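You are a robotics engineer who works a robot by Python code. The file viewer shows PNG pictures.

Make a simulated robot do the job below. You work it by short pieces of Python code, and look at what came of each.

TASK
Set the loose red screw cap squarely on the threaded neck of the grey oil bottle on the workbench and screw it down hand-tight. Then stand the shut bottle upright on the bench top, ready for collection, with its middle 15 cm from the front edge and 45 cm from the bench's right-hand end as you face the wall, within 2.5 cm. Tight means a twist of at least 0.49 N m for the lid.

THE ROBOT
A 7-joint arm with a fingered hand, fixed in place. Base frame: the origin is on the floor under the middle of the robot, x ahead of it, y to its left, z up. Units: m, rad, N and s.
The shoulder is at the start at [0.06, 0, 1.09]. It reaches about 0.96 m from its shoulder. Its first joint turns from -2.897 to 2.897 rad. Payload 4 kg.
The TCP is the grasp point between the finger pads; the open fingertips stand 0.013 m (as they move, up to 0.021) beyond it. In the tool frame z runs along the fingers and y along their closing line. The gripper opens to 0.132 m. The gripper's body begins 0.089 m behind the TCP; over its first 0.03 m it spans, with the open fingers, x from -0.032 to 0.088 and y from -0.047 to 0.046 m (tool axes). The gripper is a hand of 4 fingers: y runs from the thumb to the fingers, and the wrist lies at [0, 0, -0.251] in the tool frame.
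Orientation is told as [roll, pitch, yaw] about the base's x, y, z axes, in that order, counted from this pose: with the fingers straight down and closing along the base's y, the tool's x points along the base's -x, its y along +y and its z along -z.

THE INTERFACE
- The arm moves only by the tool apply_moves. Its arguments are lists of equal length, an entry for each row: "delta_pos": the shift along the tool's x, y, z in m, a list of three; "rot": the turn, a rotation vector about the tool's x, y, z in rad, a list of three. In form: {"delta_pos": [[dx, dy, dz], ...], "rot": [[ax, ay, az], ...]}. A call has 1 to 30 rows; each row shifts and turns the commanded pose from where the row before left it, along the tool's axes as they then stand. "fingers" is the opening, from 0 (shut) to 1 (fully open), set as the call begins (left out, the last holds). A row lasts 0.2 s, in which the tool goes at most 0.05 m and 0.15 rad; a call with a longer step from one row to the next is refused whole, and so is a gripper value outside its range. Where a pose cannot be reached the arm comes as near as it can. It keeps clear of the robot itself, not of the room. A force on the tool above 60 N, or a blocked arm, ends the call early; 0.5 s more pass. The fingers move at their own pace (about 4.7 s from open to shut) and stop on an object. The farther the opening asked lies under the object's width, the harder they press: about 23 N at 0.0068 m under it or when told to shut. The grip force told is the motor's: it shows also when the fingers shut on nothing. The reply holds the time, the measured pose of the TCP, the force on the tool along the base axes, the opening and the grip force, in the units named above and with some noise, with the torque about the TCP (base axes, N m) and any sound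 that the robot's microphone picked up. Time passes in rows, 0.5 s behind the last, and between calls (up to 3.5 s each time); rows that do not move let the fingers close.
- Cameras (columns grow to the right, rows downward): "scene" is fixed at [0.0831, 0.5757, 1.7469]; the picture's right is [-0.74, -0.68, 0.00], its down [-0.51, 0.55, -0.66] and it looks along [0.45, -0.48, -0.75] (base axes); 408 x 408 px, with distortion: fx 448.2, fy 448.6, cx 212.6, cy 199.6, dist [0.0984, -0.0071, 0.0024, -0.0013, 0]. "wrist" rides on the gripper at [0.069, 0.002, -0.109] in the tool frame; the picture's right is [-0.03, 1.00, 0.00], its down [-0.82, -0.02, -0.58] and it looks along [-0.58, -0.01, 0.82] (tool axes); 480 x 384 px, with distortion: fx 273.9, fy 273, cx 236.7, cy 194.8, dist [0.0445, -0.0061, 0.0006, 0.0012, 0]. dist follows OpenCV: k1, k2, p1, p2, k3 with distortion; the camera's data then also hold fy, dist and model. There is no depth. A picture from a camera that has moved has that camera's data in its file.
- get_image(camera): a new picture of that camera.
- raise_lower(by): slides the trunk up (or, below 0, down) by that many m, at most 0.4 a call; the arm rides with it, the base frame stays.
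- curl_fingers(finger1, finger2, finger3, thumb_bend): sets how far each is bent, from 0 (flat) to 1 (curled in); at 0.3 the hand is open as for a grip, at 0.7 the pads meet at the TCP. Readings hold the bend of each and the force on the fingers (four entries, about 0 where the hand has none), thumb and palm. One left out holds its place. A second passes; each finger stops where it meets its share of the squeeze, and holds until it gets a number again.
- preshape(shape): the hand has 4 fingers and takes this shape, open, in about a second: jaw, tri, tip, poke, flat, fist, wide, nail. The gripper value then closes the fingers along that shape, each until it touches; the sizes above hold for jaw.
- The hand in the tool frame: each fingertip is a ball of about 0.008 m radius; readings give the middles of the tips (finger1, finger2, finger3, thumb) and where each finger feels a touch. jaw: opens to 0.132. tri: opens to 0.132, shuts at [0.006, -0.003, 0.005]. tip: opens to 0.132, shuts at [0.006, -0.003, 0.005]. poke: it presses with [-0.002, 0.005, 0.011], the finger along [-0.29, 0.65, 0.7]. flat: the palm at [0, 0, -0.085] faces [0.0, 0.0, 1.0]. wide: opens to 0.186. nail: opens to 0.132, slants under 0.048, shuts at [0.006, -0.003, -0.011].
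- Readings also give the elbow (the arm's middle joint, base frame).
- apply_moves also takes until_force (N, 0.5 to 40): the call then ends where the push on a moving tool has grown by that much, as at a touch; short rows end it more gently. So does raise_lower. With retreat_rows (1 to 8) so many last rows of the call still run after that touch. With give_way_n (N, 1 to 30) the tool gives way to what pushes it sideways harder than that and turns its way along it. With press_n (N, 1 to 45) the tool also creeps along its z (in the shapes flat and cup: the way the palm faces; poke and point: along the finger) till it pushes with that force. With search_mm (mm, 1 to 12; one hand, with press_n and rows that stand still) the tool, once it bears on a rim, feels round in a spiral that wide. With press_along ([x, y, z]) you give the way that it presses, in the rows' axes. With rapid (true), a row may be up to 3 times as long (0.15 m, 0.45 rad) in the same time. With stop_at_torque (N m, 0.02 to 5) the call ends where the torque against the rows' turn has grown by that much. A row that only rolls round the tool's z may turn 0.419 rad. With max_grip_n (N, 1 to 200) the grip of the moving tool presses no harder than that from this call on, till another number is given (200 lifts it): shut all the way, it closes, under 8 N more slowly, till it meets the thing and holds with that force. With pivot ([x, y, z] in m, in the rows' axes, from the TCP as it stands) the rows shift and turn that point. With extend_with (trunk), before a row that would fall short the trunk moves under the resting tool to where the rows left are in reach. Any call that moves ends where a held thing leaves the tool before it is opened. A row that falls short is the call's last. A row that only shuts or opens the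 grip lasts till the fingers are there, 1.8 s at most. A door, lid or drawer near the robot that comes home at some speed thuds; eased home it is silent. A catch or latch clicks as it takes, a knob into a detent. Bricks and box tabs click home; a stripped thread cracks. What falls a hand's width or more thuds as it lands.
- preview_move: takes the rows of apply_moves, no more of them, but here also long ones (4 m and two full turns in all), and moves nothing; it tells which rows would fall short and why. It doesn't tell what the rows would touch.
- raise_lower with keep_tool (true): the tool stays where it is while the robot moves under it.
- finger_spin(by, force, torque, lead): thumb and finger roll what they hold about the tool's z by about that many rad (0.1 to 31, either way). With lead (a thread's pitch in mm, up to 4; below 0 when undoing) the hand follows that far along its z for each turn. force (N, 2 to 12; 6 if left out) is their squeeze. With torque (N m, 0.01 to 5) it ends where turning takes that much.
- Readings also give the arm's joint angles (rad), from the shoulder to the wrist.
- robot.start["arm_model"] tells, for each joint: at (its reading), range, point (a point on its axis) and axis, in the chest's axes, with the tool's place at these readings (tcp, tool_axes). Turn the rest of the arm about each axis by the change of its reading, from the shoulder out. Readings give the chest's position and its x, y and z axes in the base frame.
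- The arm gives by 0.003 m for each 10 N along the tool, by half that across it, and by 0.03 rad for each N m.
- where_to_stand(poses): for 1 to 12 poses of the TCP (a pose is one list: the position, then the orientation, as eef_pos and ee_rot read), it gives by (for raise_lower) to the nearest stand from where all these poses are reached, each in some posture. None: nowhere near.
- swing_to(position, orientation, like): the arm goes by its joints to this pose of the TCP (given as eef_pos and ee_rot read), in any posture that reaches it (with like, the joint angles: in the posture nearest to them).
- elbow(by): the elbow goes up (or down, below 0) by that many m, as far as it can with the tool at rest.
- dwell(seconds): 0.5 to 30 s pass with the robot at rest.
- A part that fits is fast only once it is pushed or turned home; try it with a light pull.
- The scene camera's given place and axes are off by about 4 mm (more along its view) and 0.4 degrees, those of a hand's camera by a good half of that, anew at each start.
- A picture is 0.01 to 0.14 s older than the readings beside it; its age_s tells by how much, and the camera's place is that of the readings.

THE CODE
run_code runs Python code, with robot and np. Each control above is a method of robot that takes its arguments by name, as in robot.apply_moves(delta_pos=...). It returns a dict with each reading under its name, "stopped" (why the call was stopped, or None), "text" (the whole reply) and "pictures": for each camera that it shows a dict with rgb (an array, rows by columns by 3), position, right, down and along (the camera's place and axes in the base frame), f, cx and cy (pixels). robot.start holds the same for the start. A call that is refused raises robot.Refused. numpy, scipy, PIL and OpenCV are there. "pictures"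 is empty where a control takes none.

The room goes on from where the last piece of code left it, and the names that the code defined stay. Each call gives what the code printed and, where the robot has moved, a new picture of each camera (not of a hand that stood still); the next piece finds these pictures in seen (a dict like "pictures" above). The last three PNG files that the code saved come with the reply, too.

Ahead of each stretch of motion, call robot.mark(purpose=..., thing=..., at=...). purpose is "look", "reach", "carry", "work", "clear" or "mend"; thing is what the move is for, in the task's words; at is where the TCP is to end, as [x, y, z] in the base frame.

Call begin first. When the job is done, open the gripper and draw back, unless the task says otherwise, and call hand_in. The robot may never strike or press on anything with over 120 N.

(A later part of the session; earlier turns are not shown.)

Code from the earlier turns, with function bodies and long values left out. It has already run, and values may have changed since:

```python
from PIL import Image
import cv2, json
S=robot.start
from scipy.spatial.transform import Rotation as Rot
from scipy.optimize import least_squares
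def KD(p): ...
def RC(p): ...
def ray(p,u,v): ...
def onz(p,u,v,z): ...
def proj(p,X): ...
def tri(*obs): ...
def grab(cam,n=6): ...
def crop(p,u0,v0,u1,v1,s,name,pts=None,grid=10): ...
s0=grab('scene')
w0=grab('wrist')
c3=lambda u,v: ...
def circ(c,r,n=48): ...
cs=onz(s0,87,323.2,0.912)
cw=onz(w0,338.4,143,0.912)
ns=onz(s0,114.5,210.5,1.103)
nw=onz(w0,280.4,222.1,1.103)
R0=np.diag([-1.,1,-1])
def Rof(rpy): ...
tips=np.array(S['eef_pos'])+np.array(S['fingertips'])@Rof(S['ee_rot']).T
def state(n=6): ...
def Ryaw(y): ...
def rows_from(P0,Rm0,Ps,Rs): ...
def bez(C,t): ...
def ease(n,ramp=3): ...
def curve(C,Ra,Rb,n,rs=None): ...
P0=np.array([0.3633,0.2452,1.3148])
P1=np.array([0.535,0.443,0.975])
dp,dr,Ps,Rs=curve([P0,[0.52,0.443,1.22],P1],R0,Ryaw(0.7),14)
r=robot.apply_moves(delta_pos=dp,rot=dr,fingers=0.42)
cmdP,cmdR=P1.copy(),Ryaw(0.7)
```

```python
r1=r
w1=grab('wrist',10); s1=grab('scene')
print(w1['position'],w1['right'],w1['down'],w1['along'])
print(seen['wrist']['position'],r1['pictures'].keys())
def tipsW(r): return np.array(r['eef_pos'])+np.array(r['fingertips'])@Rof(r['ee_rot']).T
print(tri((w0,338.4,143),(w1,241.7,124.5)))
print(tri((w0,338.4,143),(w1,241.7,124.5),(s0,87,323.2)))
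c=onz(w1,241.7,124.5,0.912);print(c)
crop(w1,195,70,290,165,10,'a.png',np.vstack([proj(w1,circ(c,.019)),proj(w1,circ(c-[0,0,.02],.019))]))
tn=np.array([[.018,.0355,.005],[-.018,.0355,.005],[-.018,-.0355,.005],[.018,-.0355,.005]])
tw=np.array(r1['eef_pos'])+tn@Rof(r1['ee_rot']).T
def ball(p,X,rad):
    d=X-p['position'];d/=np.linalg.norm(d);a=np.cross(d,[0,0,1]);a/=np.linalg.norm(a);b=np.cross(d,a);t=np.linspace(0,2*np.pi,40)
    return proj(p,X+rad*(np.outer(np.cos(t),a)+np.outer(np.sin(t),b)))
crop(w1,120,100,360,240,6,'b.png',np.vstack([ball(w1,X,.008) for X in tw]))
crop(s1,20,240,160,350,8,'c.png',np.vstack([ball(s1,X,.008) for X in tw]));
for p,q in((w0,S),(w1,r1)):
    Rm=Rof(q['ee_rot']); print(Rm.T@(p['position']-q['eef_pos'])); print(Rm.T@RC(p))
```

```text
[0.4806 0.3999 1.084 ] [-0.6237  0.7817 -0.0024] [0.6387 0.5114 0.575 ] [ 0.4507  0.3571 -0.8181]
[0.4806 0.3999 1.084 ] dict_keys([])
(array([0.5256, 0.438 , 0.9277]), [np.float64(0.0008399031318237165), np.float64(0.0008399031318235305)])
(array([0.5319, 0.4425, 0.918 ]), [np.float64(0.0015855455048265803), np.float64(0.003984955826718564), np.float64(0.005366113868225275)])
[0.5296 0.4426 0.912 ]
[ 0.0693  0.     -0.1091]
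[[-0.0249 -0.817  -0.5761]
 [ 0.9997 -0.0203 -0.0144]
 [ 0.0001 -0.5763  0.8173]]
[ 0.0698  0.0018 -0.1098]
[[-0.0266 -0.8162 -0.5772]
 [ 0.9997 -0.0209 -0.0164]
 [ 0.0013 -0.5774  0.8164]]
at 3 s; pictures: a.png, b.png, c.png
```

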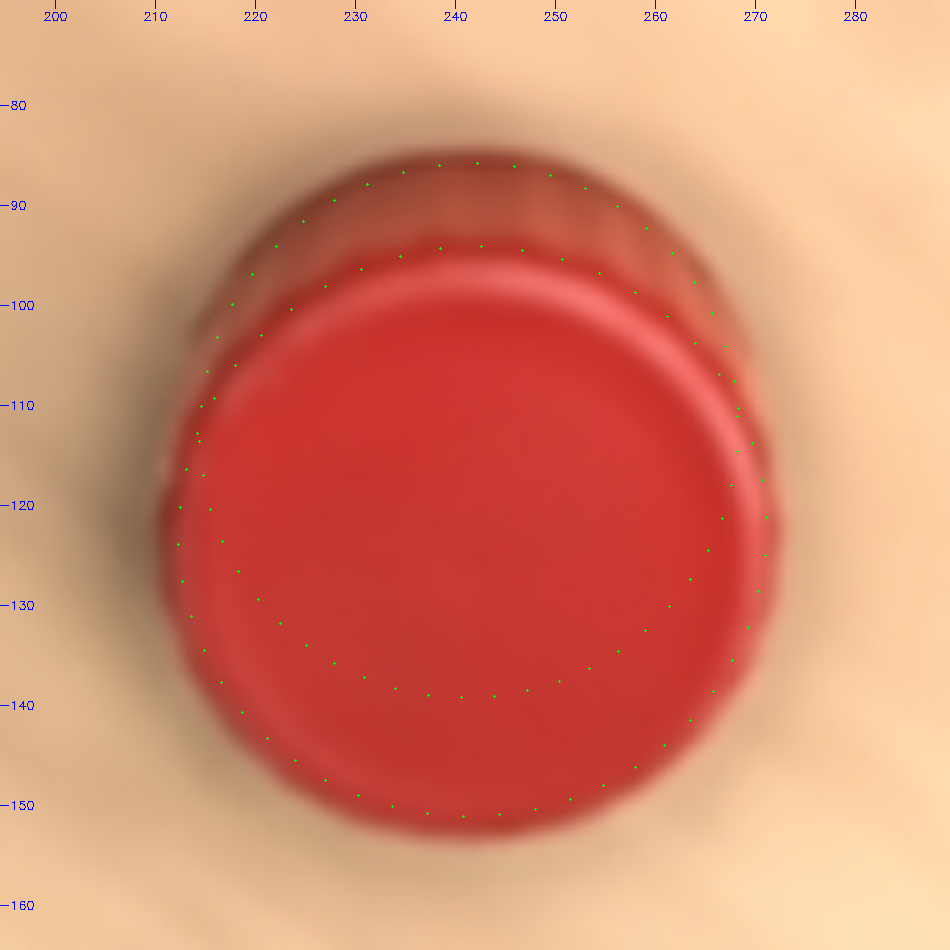

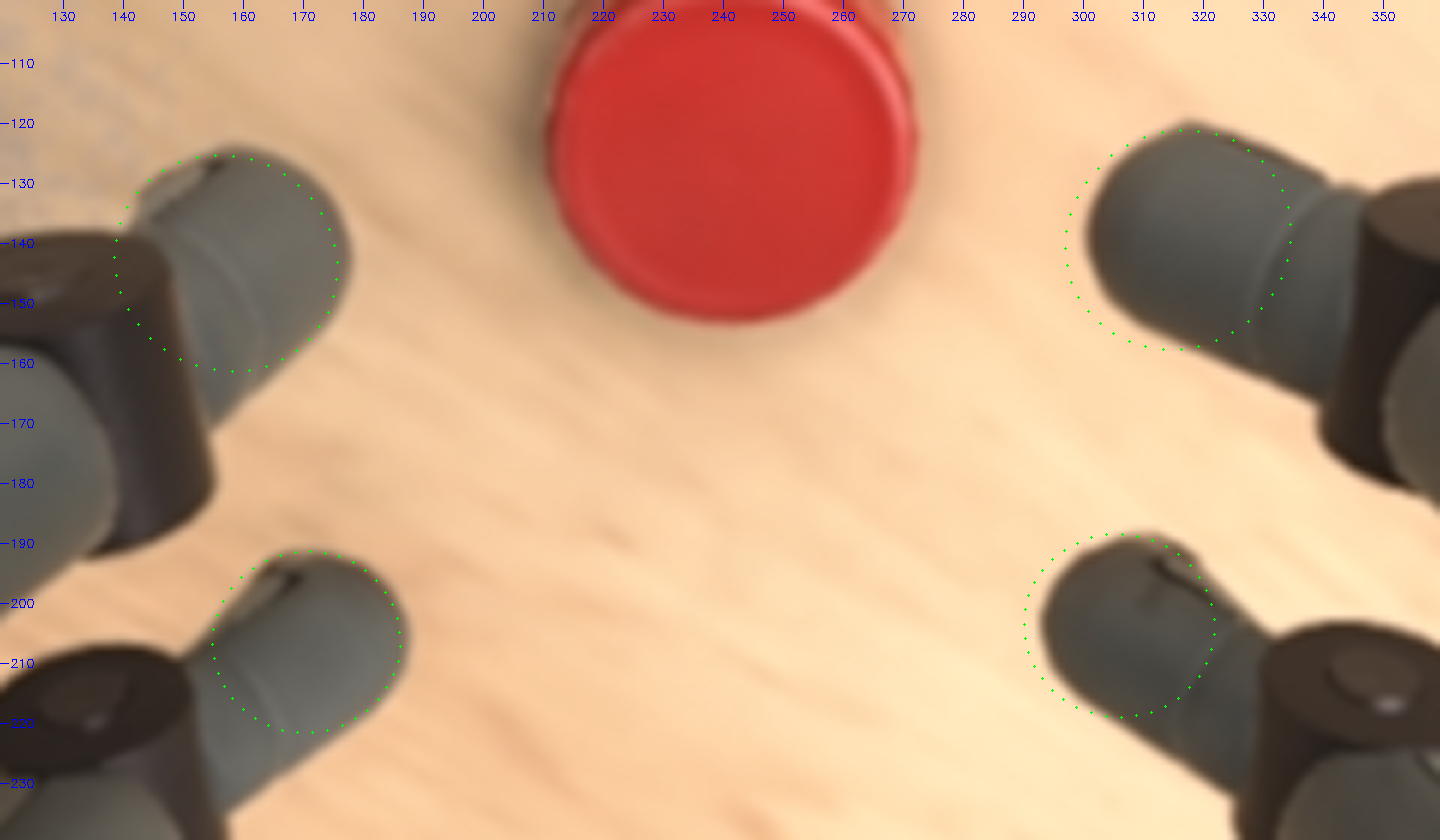

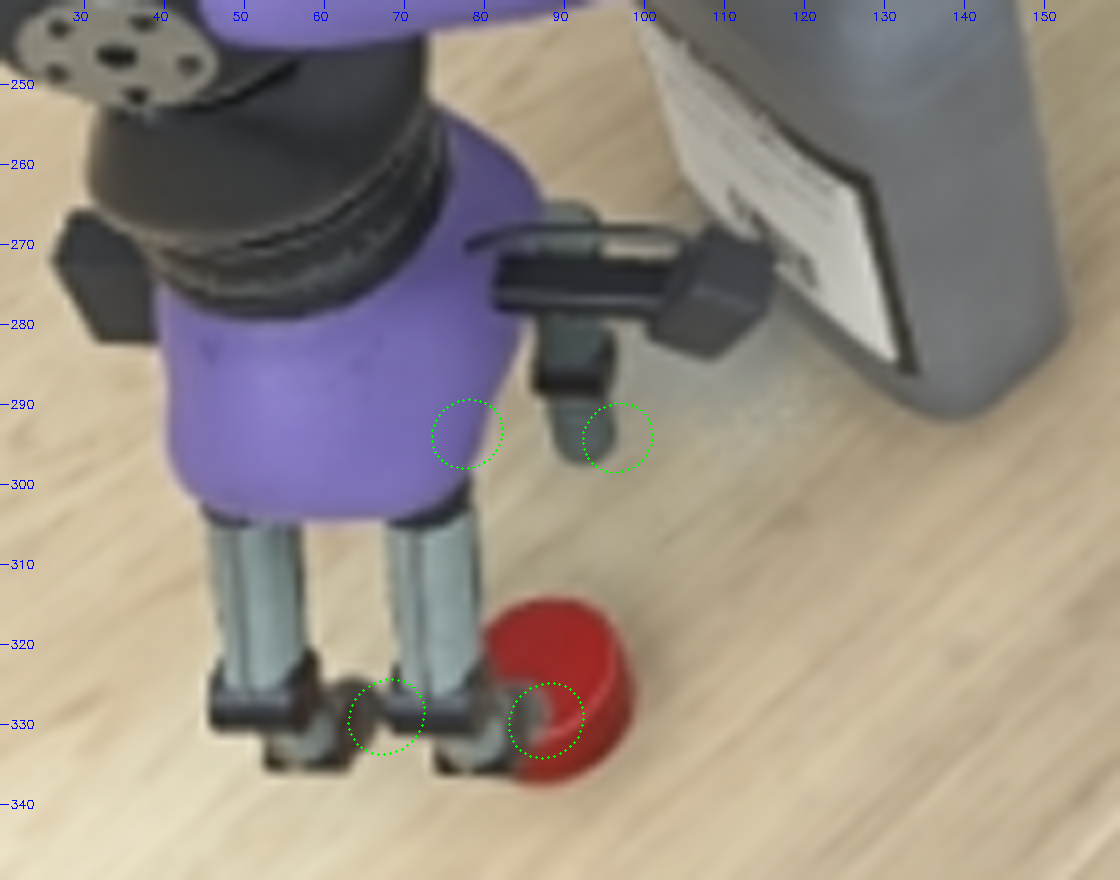

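```python
from scipy.ndimage import map_coordinates, gaussian_filter1d
def edges(img,c,r0,r1,angs,sign=0):
    out=[];rr=np.arange(r0,r1,.1)
    for a in np.radians(angs):
        v=map_coordinates(img,[c[1]+rr*np.sin(a),c[0]+rr*np.cos(a)],order=3)
        g=gaussian_filter1d(v,5,order=1,mode='nearest'); g=np.abs(g) if sign==0 else g*sign
        k=np.argmax(g); out.append([c[0]+rr[k]*np.cos(a),c[1]+rr[k]*np.sin(a)])
    return np.array(out)
G=lambda p:p['rgb'][...,1].astype(float)
def nrm(p,uv):
    K,D=KD(p); n=cv2.undistortPoints(np.array(uv,float).reshape(-1,1,2),K,D)[:,0]; d=np.c_[n,np.ones(len(n))]; return d/np.linalg.norm(d,axis=1)[:,None]
def adj(p,x):
    q=dict(p);U,_,V=np.linalg.svd(RC(p));Rm=U@V;q['position']=p['position']+Rm@x[:3];Rn=Rm@Rot.from_rotvec(x[3:6]).as_matrix();q['right'],q['down'],q['along']=Rn.T;return q
def cyl_res(p,n,c,r,h):  # silhouette residual in px
    d=n@RC(p).T;o=p['position'];zs=np.linspace(c[2]-h,c[2]-(0.001 if h>0 else 0),21 if h>0 else 1)
    t=(zs[None]-o[2])/d[:,2:3];X=o[0]+t*d[:,0:1]-c[0];Y=o[1]+t*d[:,1:2]-c[1]
    return (np.hypot(X,Y).min(1)-r)*p['f']/np.linalg.norm(c-o)
def ball_res(p,n,X,rad=.008):
    d=n@RC(p).T;v=X-p['position'];return (np.linalg.norm(np.cross(d,v),axis=1)-rad)*p['f']/np.linalg.norm(v)
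A=np.arange(0,360,10)
E={}
E['cap_w0']=edges(G(w0),(337.5,141),7,14,A,1);E['cap_w1']=edges(G(w1),(241.5,119),28,39,A,1);E['cap_s0']=edges(G(s0),(87.8,325.7),8,15,A,1)
E['neck_w0']=edges(G(w0),(280.4,222.1),6,14,A,1);E['neck_s0']=edges(G(s0),(114.5,210.5),5,12,A,1)
TE=[edges(G(w1),(319,138),14,23,np.arange(110,250,10),1),edges(G(w1),(308.5,203.5),12,20,np.arange(120,270,10),1),edges(G(w1),(172,206),12,20,np.arange(-90,50,10),1),edges(G(w1),(159.5,142),14,23,np.arange(-90,50,10),1)]
TE0=[edges(G(w0),(408,137),15,25,np.arange(150,250,10),1),edges(G(w0),(383,203),12,21,np.arange(160,260,10),1),edges(G(w0),(100,208),12,21,np.arange(-90,20,10),1),edges(G(w0),(73,144),15,25,np.arange(-90,30,10),1)]
a=crop(w1,120,70,360,240,5,None,np.vstack(TE+[E['cap_w1']]));Image.fromarray(a).save('a.png')
crop(w0,40,100,440,240,4,'b.png',np.vstack(TE0+[E['cap_w0'],E['neck_w0']]))
crop(s0,60,190,180,350,6,'c.png',np.vstack([E['cap_s0'],E['neck_s0']]))
N={k:nrm(globals()[k[-2:]],v) for k,v in E.items()};TN=[nrm(w1,e) for e in TE];TN0=[nrm(w0,e) for e in TE0]
tn0=tn.copy();tn0[:,1]=np.sign(tn[:,1])*.074
camT=np.array([0.0694,0.0016,-0.1093])
RT=(Rof(S['ee_rot']).T@RC(w0)+Rof(r1['ee_rot']).T@RC(w1))/2;U,_,V=np.linalg.svd(RT);RT=U@V
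def toolpose(p):
    Rm=RC(p)@RT.T;U,_,V=np.linalg.svd(Rm);Rm=U@V;return p['position']-Rm@camT,Rm
T0=toolpose(w0);T1=toolpose(w1);print(T0[0],T1[0])
tw0=T0[0]+tn0@T0[1].T;tw1=T1[0]+tn@T1[1].T
tray=[((62,574),(823,828)),((216,482),(668,828)),((322,564),(657,714)),((168,666),(830,711))]
def res(x):
    W0,W1,S0=adj(w0,x[:6]),adj(w1,x[:6]),adj(s0,x[6:12]);cap=x[12:15];rc,hc=x[15:17];nk=x[17:20];rn=x[20];bw,bs=x[21:23]
    o=[x[:3]/.002,x[3:6]/.003,x[6:9]/[.003,.003,.005],x[9:12]/.005,x[21:23]/.3]
    o+=[(cyl_res(W0,N['cap_w0'],cap,rc,hc)-bw)/1,(cyl_res(W1,N['cap_w1'],cap,rc,hc)-bw)/1.5,(cyl_res(S0,N['cap_s0'],cap,rc,hc)-bs)/1]
    o+=[(cyl_res(W0,N['neck_w0'],nk,rn,0)-bw)/1.2,(cyl_res(S0,N['neck_s0'],nk,rn,0)-bs)/1.2]
    o+=[(ball_res(W1,n,X)-bw)/2.5 for n,X in zip(TN,tw1)]+[(ball_res(W0,n,X)-bw)/2.5 for n,X in zip(TN0,tw0)]
    o+=[(proj(S0,tw0[[2,3]])-[[245.7,138.4],[265.7,150.2]]).ravel()/.6,(proj(S0,tw1[[3,0,1]])-[[92.3,293],[83.5,329.2],[63.7,328.8]]).ravel()/.7]
    for a_,b_ in tray: o.append([tri((S0,*c3(*a_)),(W0,*c3(*b_)))[1][0]/.002])
    return np.concatenate(o)
x0=np.r_[np.zeros(12),.53,.442,.915,.0195,.02,.576,.306,1.104,.0165,0,0]
sol=least_squares(res,x0,x_scale=np.r_[np.full(21,.001),1,1]);x=sol.x;sd=np.sqrt(np.diag(np.linalg.inv(sol.jac.T@sol.jac)))
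for n,s in(('wrist',slice(0,6)),('scene',slice(6,12)),('cap',slice(12,17)),('neck',slice(17,21)),('bias',slice(21,23))):print(n,x[s],sd[s])
print(sol.cost)
```

```text
[0.3636 0.2445 1.3145] [0.5347 0.443  0.9745]
wrist [-0.0014  0.0007 -0.0001  0.0027  0.0017 -0.0015] [0.0003 0.0003 0.0006 0.0015 0.0014 0.0022]
scene [ 0.0019 -0.0003  0.001  -0.0015  0.0063 -0.0017] [0.0022 0.002  0.0021 0.0027 0.0029 0.0022]
cap [0.5284 0.4399 0.9221 0.0192 0.0218] [0.0006 0.0005 0.002  0.0004 0.0018]
neck [0.5674 0.3037 1.1107 0.0169] [0.0014 0.0005 0.0017 0.0004]
bias [-0.218  -0.0487] [0.1802 0.1706]
10.89132777374498
at 3 s; pictures: a.png, b.png, c.png
```

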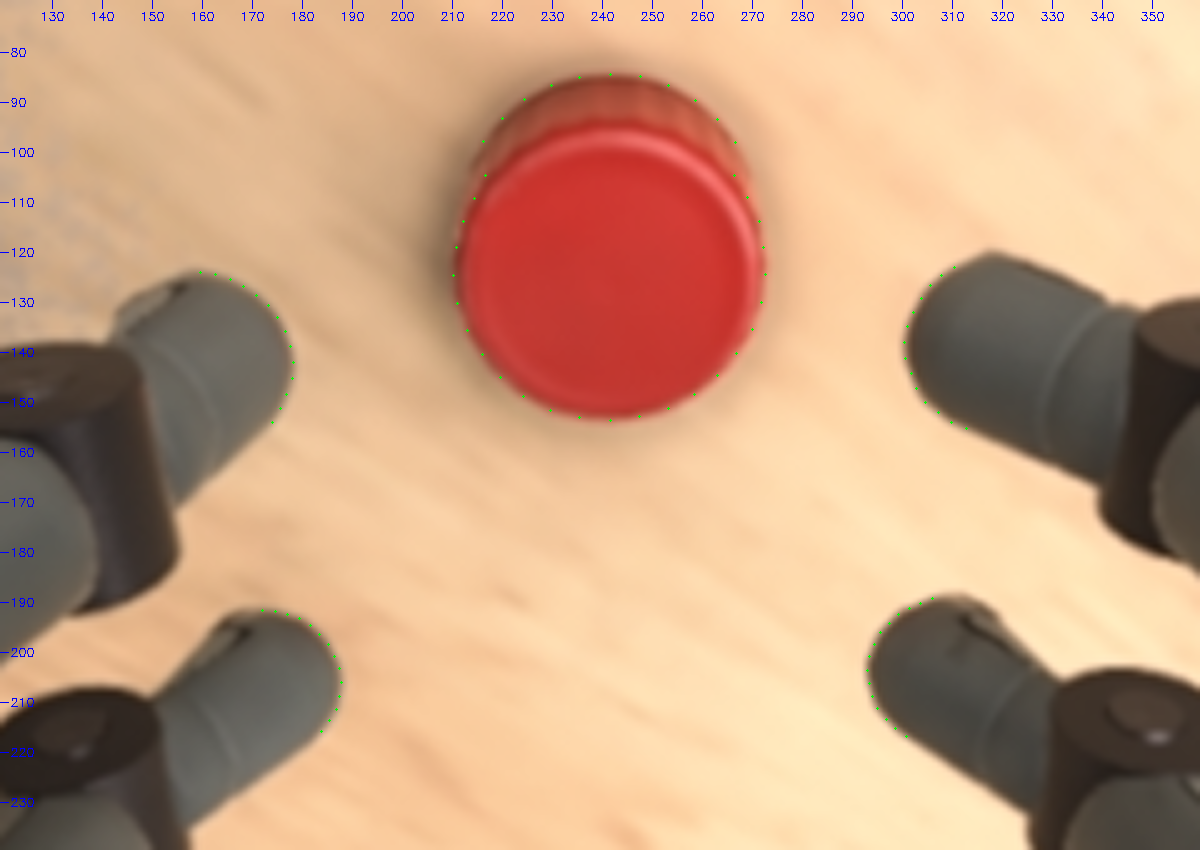

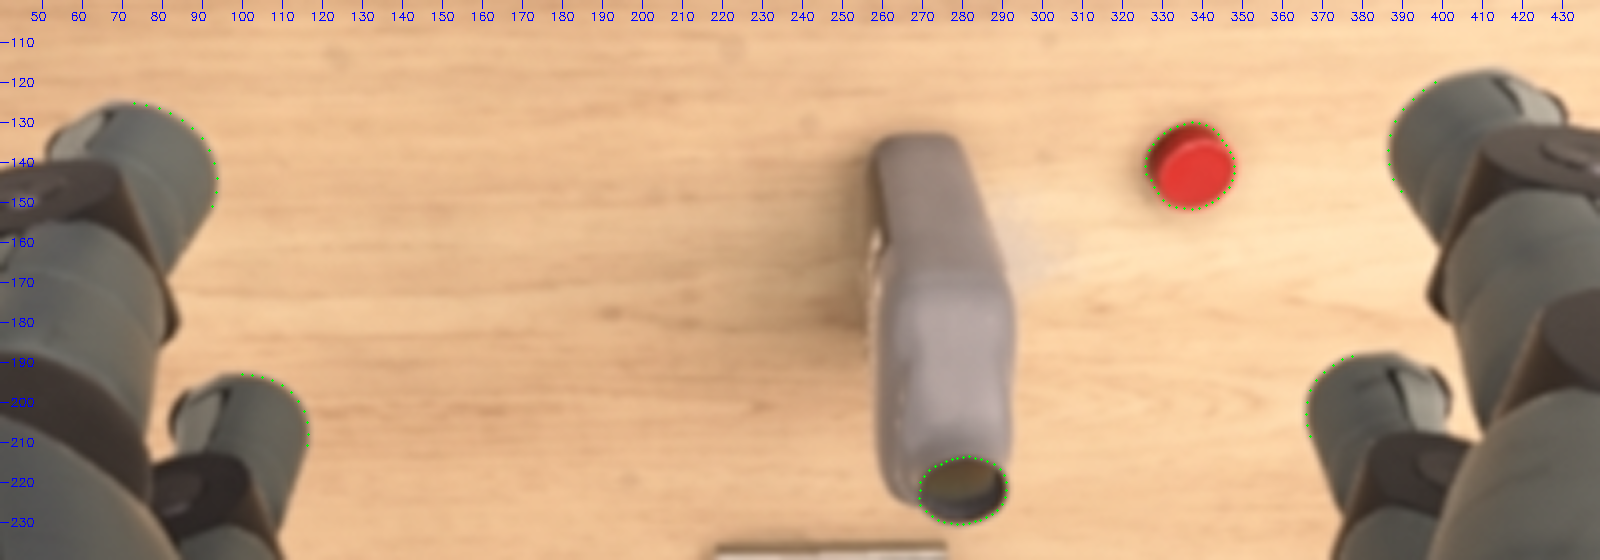

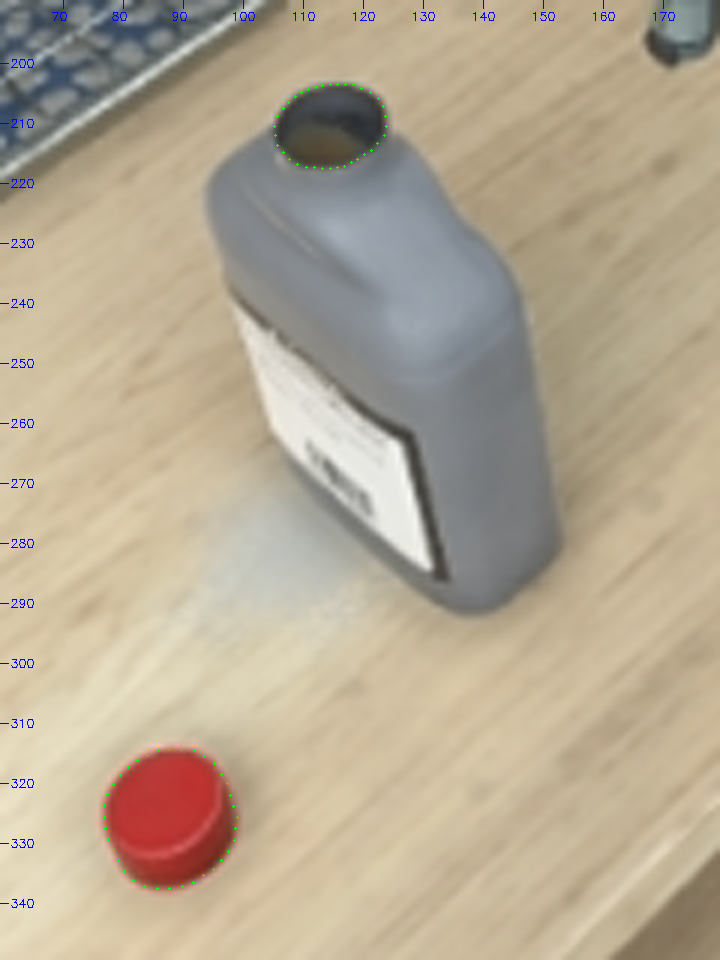

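```python
xw,xs=x[:6].copy(),x[6:12].copy()
P2=np.array([0.5286,0.4399,0.9175])
dp,dr,_,_=curve([cmdP,[0.5286,0.4399,0.95],P2],cmdR,cmdR,5)
r2=robot.apply_moves(delta_pos=dp,rot=dr,fingers=0.32); print(r2['text']);cmdP=P2
w2=grab('wrist',8);s2=grab('scene');T2=toolpose(w2);print(T2[0])
W2=adj(w2,xw)
crop(w2,150,100,330,250,7,'a.png',np.vstack([proj(W2,circ(x[12:15],.0192)),proj(W2,circ(x[12:15]-[0,0,.0218],.0192))]));
```

```text
max step 0.020915603952084756 0.0
t: 4.9
eef_pos: [0.5276, 0.4399, 0.916]
ee_rot: [-0.001, 0.003, 0.7]
wrist_force: [-0.4, -0.6, -0.2]
ft_torque: [0.01, -0.01, 0.01]
opening: 0.0421
finger_force: 0.1
shape: jaw
bend: [0.58, 0.58, 0.58, 0.57]
finger forces: [0.0, 0.1, 0.0, 0.0, 0.0, 0.0]
fingertips: [[0.0184, 0.0294, 0.0044], [-0.0179, 0.0288, 0.005], [-0.0179, -0.0289, 0.0052], [0.0175, -0.0295, 0.0049]]
joint angles: [-0.698, 0.974, 0.124, 1.019, -0.113, 1.157, -1.456]
elbow: [0.3058, 0.2119, 1.2668]
joints allow a turn about the tool's z of: [4.887, -1.745]
trunk travel left (down, up): [-0.535, 0.055]
chest position: [-0.0002, 0.0, 1.0914]
chest axes: [[1.0, 0.0, -0.0002], [0.0, 1.0, -0.0001], [0.0002, 0.0001, 1.0]]
[0.5278 0.4414 0.9175]
at 5 s; pictures: scene, wrist, a.png
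```

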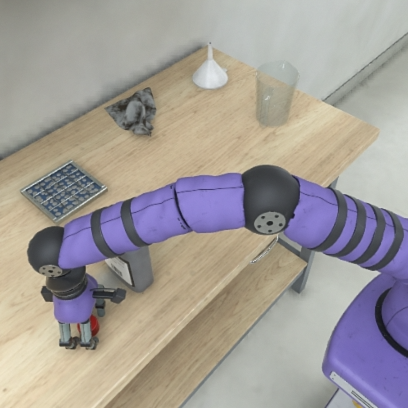

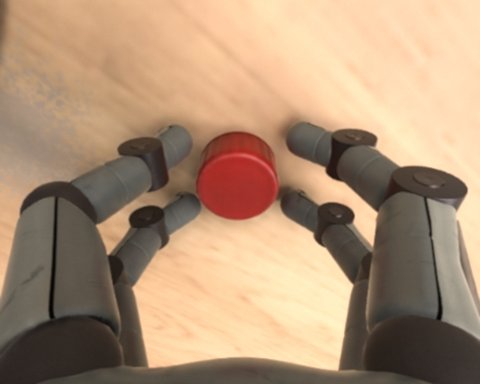

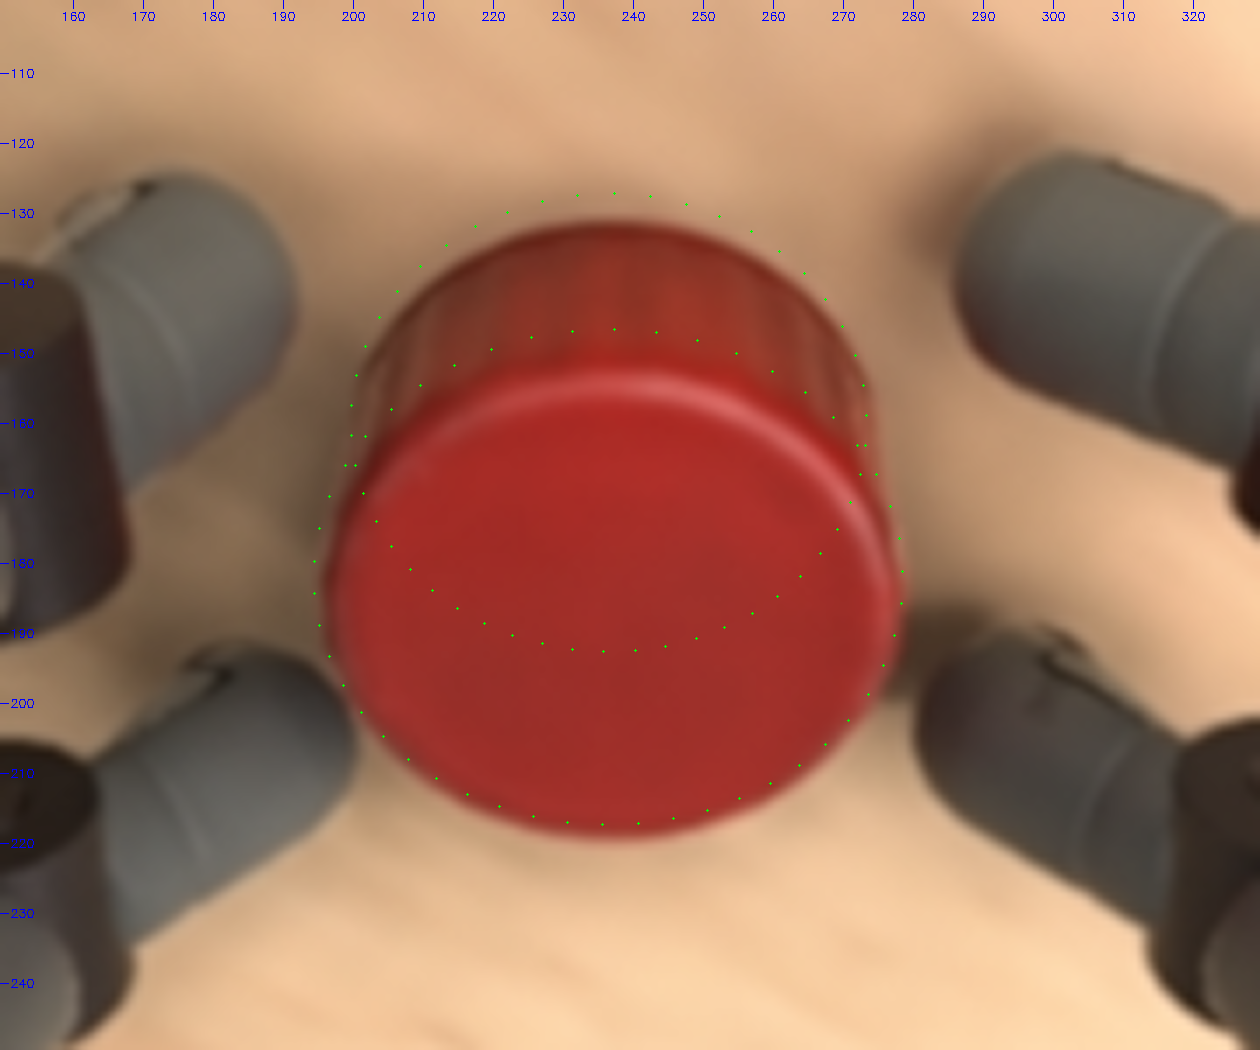

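```python
RG=lambda p:(p['rgb'][...,1].astype(float)+8)/(p['rgb'][...,0].astype(float)+8)
E['cap_w2']=edges(RG(w2),(237,177),33,50,A,1);N['cap_w2']=nrm(w2,E['cap_w2'])
E['cap_w1']=edges(RG(w1),(241.5,119),27,39,A,1);N['cap_w1']=nrm(w1,E['cap_w1'])
def shift(p,d): q=dict(p);q['position']=p['position']+d;return q
def cyl_res(p,n,c,r,h,fil=.002):
    d=n@RC(p).T;o=p['position']
    if h>0:
        th=np.linspace(0,np.pi/2,7);zs=np.r_[np.linspace(c[2]-h,c[2]-fil,21),c[2]-fil+fil*np.sin(th)];rs=np.r_[np.full(21,r),r-fil+fil*np.cos(th)]
    else: zs=np.array([c[2]]);rs=np.array([r])
    t=(zs[None]-o[2])/d[:,2:3];X=o[0]+t*d[:,0:1]-c[0];Y=o[1]+t*d[:,1:2]-c[1]
    return (np.hypot(X,Y)-rs).min(1)*p['f']/np.linalg.norm(c-o)
def res2(x):
    d0,d1,d2=x[23:26],x[26:29],x[29:32]
    W0,W1,W2,S0=adj(w0,x[:6]),adj(w1,x[:6]),adj(w2,x[:6]),adj(s0,x[6:12]);cap=x[12:15];rc,hc=x[15:17];nk=x[17:20];rn=x[20];bw,bs=x[21:23]
    o=[x[:3]/.002,x[3:6]/.003,x[6:9]/[.003,.003,.005],x[9:12]/.005,x[21:23]/.3]
    o+=[(d-(np.array(q['eef_pos'])-T[0])/2)/.0004 for d,q,T in((d0,S,T0),(d1,r1,T1),(d2,r2,T2))]
    o+=[(cyl_res(shift(W0,d0),N['cap_w0'],cap,rc,hc)-bw)/1,(cyl_res(shift(W1,d1),N['cap_w1'],cap,rc,hc)-bw)/1.2,(cyl_res(shift(W2,d2),N['cap_w2'],cap,rc,hc)-bw)/1.2,(cyl_res(S0,N['cap_s0'],cap,rc,hc)-bs)/1]
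    o+=[(cyl_res(shift(W0,d0),N['neck_w0'],nk,rn,0)-bw)/1.2,(cyl_res(S0,N['neck_s0'],nk,rn,0)-bs)/1.2]
    o+=[(ball_res(W1,n,X)-bw)/2.5 for n,X in zip(TN,tw1)]+[(ball_res(W0,n,X)-bw)/2.5 for n,X in zip(TN0,tw0)]
    o+=[(proj(S0,tw0[[2,3]]+d0)-[[245.7,138.4],[265.7,150.2]]).ravel()/.6,(proj(S0,tw1[[3,0,1]]+d1)-[[92.3,293],[83.5,329.2],[63.7,328.8]]).ravel()/.7]
    for a_,b_ in tray: o.append([tri((S0,*c3(*a_)),(W0,*c3(*b_)))[1][0]/.002])
    return np.concatenate(o)
sol=least_squares(res2,np.r_[x[:23],np.zeros(9)],x_scale=np.r_[np.full(21,.001),1,1,np.full(9,.001)]);x=sol.x;sd=np.sqrt(np.diag(np.linalg.inv(sol.jac.T@sol.jac)))
for n,s in(('wrist',slice(0,6)),('scene',slice(6,12)),('cap',slice(12,17)),('neck',slice(17,21)),('bias',slice(21,23)),('d',slice(23,32))):print(n,x[s],sd[s])
print(sol.cost, 'tcp',T2[0]+x[29:32])
W2=shift(adj(w2,x[:6]),x[29:32])
crop(w2,150,100,330,250,7,'a.png',np.vstack([proj(W2,circ(x[12:15]-[0,0,.002],x[15])),proj(W2,circ(x[12:15]-[0,0,x[16]],x[15]))]));
```

```text
wrist [-0.0012  0.0005  0.      0.0017  0.0006 -0.0013] [0.0003 0.0003 0.0006 0.0015 0.0014 0.0022]
scene [ 0.0019  0.0001  0.0014 -0.0013  0.0059 -0.0011] [0.0022 0.0021 0.0022 0.0027 0.0029 0.0023]
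cap [0.5291 0.4402 0.9231 0.0186 0.0244] [0.0006 0.0005 0.0012 0.0003 0.0008]
neck [0.5675 0.3041 1.1109 0.0167] [0.0014 0.0006 0.0017 0.0004]
bias [-0.104   0.0606] [0.1716 0.161 ]
d [-0.0001  0.0008  0.0001  0.0005  0.0002 -0.0002 -0.0003 -0.0009 -0.0007] [0.0004 0.0004 0.0004 0.0003 0.0003 0.0004 0.0003 0.0003 0.0004]
58.489373309742454 tcp [0.5275 0.4405 0.9168]
at 5 s; pictures: a.png
```

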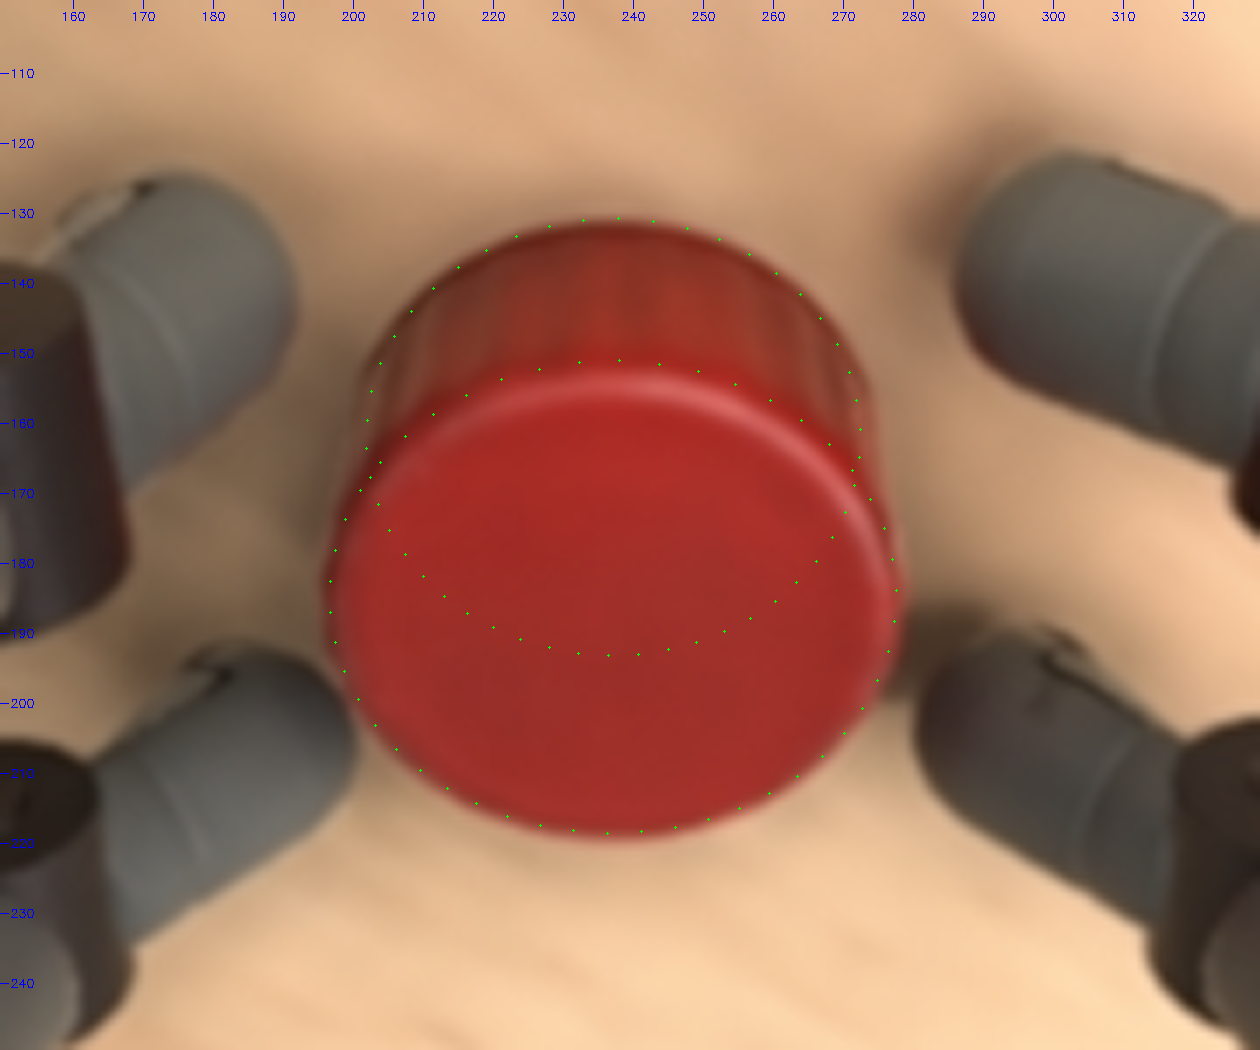

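```python
xw,xs=x[:6].copy(),x[6:12].copy()
P3=cmdP+[0.001,0,0]
dp,dr=rows_from(cmdP,cmdR,[P3,P3],[cmdR]*2)
r3=robot.apply_moves(delta_pos=dp+[[0,0,0]]*3,rot=dr+[[0,0,0]]*3,fingers=0.0); print(r3['text']);cmdP=P3
w3=grab('wrist',8)
crop(w3,150,100,330,250,7,'a.png');
```

```text
t: 7.2
eef_pos: [0.5281, 0.4401, 0.916]
ee_rot: [0.0, 0.003, 0.698]
wrist_force: [0.0, 0.1, 0.1]
mean force: [-0.11, 0.03, -0.09]
ft_torque: [0.01, 0.02, 0.01]
opening: 0.0172
finger_force: 23.1
shape: jaw
bend: [0.66, 0.65, 0.66, 0.66]
finger forces: [19.7, 24.3, 17.0, 0.1, 22.7, 0.0]
fingertips: [[0.0182, 0.0153, 0.0038], [-0.0184, 0.017, 0.0037], [-0.0176, -0.0165, 0.0037], [0.0204, -0.0128, 0.0046]]
touch: [[0.0137, 0.013, 0.0043], [-0.0153, 0.0144, 0.0054], [-0.0145, -0.0131, 0.004], [0.0177, -0.0094, 0.0042]]
joint angles: [-0.696, 0.976, 0.124, 1.016, -0.115, 1.159, -1.457]
elbow: [0.308, 0.2128, 1.2682]
joints allow a turn about the tool's z of: [4.887, -1.745]
trunk travel left (down, up): [-0.535, 0.055]
chest position: [-0.0002, 0.0001, 1.0914]
chest axes: [[1.0, 0.0, -0.0002], [0.0, 1.0, -0.0001], [0.0002, 0.0001, 1.0]]
at 7 s; pictures: scene, wrist, a.png
```

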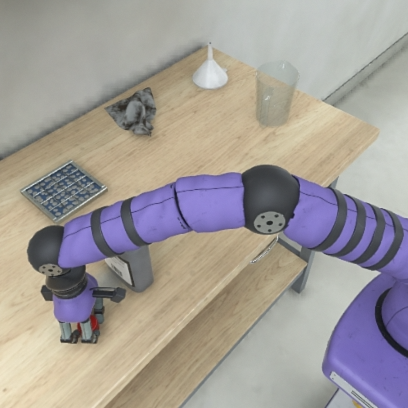

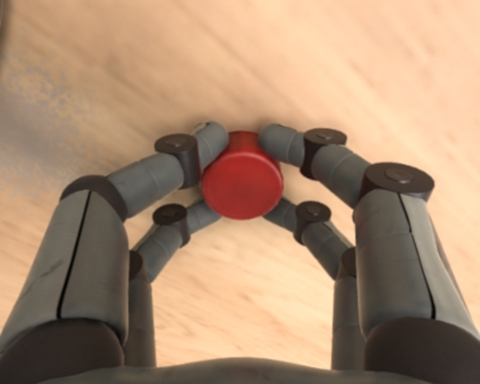

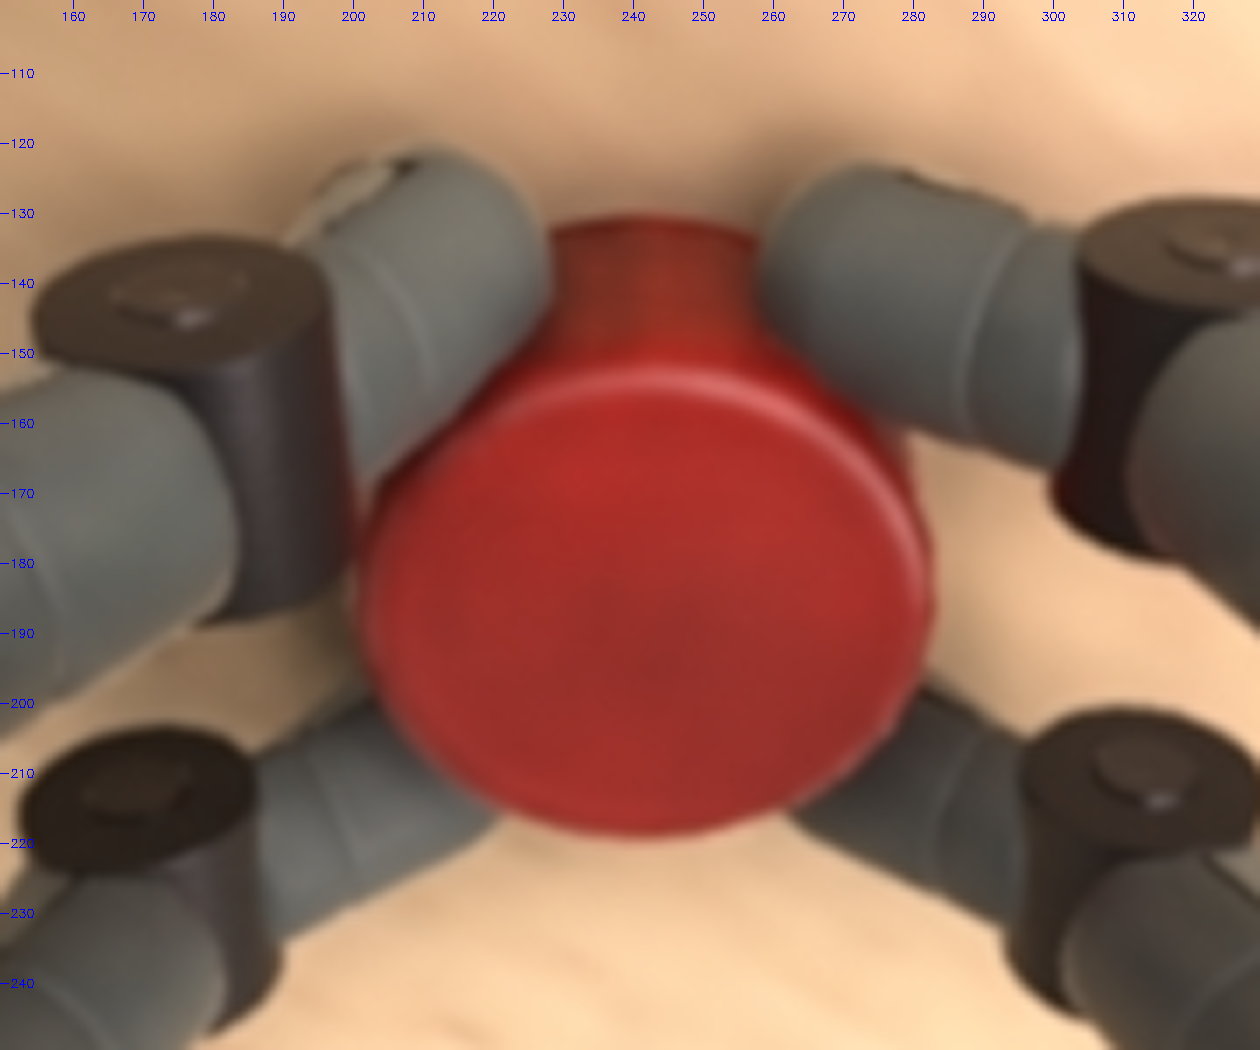

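```python
P4=np.array([0.5680,0.3040,1.186]);R4=Ryaw(1.88)
dp,dr,Ps,Rs=curve([cmdP,[cmdP[0],cmdP[1],1.13],[0.54,0.42,1.22],P4],cmdR,R4,13)
print(np.array(Ps))
pv=robot.preview_move(delta_pos=dp,rot=dr);print(pv['text'])
if 'every row' in pv['text']:
    robot.mark(purpose='carry',thing='red screw cap',at=[0.5675,0.304,1.12])
    r4=robot.apply_moves(delta_pos=dp,rot=dr); print(r4['text']);cmdP,cmdR=P4,R4
    w4=grab('wrist',10);s4=grab('scene');T4=toolpose(w4);print(T4[0])
    W4=adj(w4,xw)
    crop(w4,150,60,330,250,6,'a.png',proj(W4,circ(x[17:20],x[20])));
    crop(s4,60,130,180,300,7,'b.png');
```

```text
max step 0.03523605759430108 0.11346153846153854
[[0.5296 0.4399 0.9257]
 [0.5297 0.4398 0.9457]
 [0.5299 0.4392 0.9774]
 [0.5305 0.4379 1.0126]
 [0.5314 0.4355 1.0477]
 [0.533  0.4315 1.0827]
 [0.5354 0.4246 1.1172]
 [0.5391 0.4127 1.1501]
 [0.5452 0.3921 1.1777]
 [0.5536 0.3614 1.1918]
 [0.5614 0.3308 1.1919]
 [0.5661 0.3117 1.1881]
 [0.568  0.304  1.186 ]]
would fall short: row 9 (row 9: the arm is stretched; short by 0.024 m and 0.07 rad; another posture of the arm reaches the last pose; with extend_with the robot looks for a place from which the rows are in reach)
fingertips at the last pose, as now bent (base frame): [[0.558, 0.282, 1.182], [0.546, 0.316, 1.182], [0.578, 0.326, 1.182], [0.586, 0.289, 1.182]]
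at 7 s; pictures: scene, wrist
```

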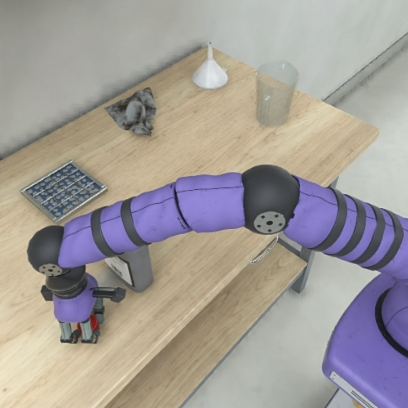

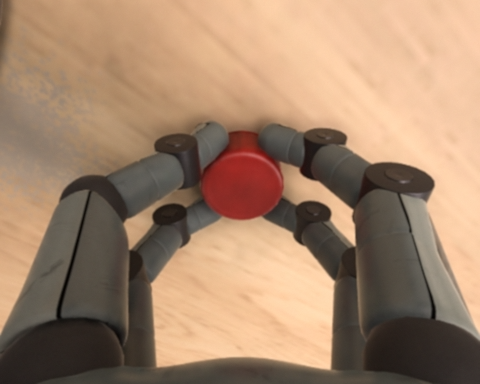

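```python
robot.mark(purpose='carry',thing='red screw cap',at=[0.5675,0.304,1.12])
r=robot.raise_lower(by=0.05);print(r['text'])
cmdP=cmdP+[0,0,0.05]
P4=np.array([0.5680,0.3040,1.183])
dp,dr,Ps,Rs=curve([cmdP,[0.52,0.43,1.13],[0.525,0.41,1.21],P4],cmdR,R4,12)
print(np.c_[np.array(Ps),np.linalg.norm(np.array(Ps)+[0,0,.251]-[.06,0,1.141],axis=1)])
pv=robot.preview_move(delta_pos=dp,rot=dr);print(pv['text'])
if 'every row' in pv['text']:
    r4=robot.apply_moves(delta_pos=dp,rot=dr); print(r4['text']);cmdP,cmdR=P4,R4
    w4=grab('wrist',10);s4=grab('scene');T4=toolpose(w4);print(T4[0])
    W4=adj(w4,xw)
    crop(w4,150,60,330,250,6,'a.png',proj(W4,circ(x[17:20],x[20])));
    crop(s4,60,130,180,300,7,'b.png');
```

```text
t: 8.4
eef_pos: [0.5299, 0.4398, 0.9672]
ee_rot: [0.0, 0.003, 0.698]
wrist_force: [0.2, -0.1, -0.2]
ft_torque: [0.01, 0.0, 0.0]
opening: 0.0172
finger_force: 22.6
shape: jaw
bend: [0.66, 0.65, 0.66, 0.66]
finger forces: [19.8, 24.2, 17.2, 0.0, 22.4, 0.0]
fingertips: [[0.0182, 0.0153, 0.0038], [-0.0184, 0.017, 0.0037], [-0.0176, -0.0165, 0.0037], [0.0204, -0.0128, 0.0046]]
touch: [[0.0139, 0.0132, 0.0046], [-0.0141, 0.0143, 0.0049], [-0.0147, -0.0124, 0.0039], [0.0177, -0.0089, 0.004]]
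joint angles: [-0.696, 0.974, 0.124, 1.016, -0.113, 1.161, -1.457]
elbow: [0.3096, 0.2126, 1.3161]
trunk travel left (down, up): [-0.585, 0.005]
chest position: [0.0001, -0.0007, 1.14]
chest axes: [[1.0, 0.0, -0.0001], [0.0, 1.0, -0.0001], [0.0001, 0.0001, 1.0]]
max step 0.033039346859759976 0.12553191489361715
[[0.5292 0.4394 0.9752 0.6484]
 [0.5281 0.4381 0.9938 0.6495]
 [0.5268 0.4357 1.0234 0.6523]
 [0.5258 0.432  1.0563 0.6566]
 [0.5255 0.4266 1.0888 0.662 ]
 [0.5266 0.4185 1.1208 0.6679]
 [0.5298 0.4054 1.1509 0.6732]
 [0.5367 0.3843 1.1751 0.6755]
 [0.5474 0.3557 1.187  0.6725]
 [0.5583 0.3281 1.1875 0.6667]
 [0.5652 0.311  1.1847 0.6624]
 [0.568  0.304  1.183  0.6606]]
every row is in reach
fingertips at the last pose, as now bent (base frame): [[0.558, 0.282, 1.179], [0.546, 0.316, 1.179], [0.577, 0.326, 1.179], [0.586, 0.289, 1.179]]
t: 11.3
eef_pos: [0.5694, 0.3064, 1.1833]
ee_rot: [0.0, -0.001, 1.881]
wrist_force: [0.3, 0.0, 0.5]
ft_torque: [-0.01, -0.03, 0.02]
opening: 0.0173
finger_force: 22.8
shape: jaw
bend: [0.66, 0.65, 0.66, 0.66]
finger forces: [19.7, 26.1, 19.5, 0.1, 26.7, 0.1]
fingertips: [[0.0182, 0.0153, 0.0038], [-0.0184, 0.017, 0.0037], [-0.0176, -0.0165, 0.0037], [0.0186, -0.0139, 0.0039]]
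touch: [[0.0142, 0.013, 0.0048], [-0.015, 0.0141, 0.0059], [-0.0142, -0.0131, 0.0039], [0.016, -0.0096, 0.0042]]
joint angles: [-0.363, 0.702, 0.393, 0.909, -0.248, 1.569, -2.784]
elbow: [0.3024, 0.1058, 1.4017]
joints allow a turn about the tool's z of: [6.283, -0.349]
trunk travel left (down, up): [-0.585, 0.005]
chest position: [0.0001, -0.0007, 1.1401]
chest axes: [[1.0, 0.0, -0.0001], [0.0, 1.0, -0.0001], [0.0001, 0.0001, 1.0]]
[0.5663 0.3051 1.185 ]
at 11 s; pictures: scene, wrist, a.png, b.png
```

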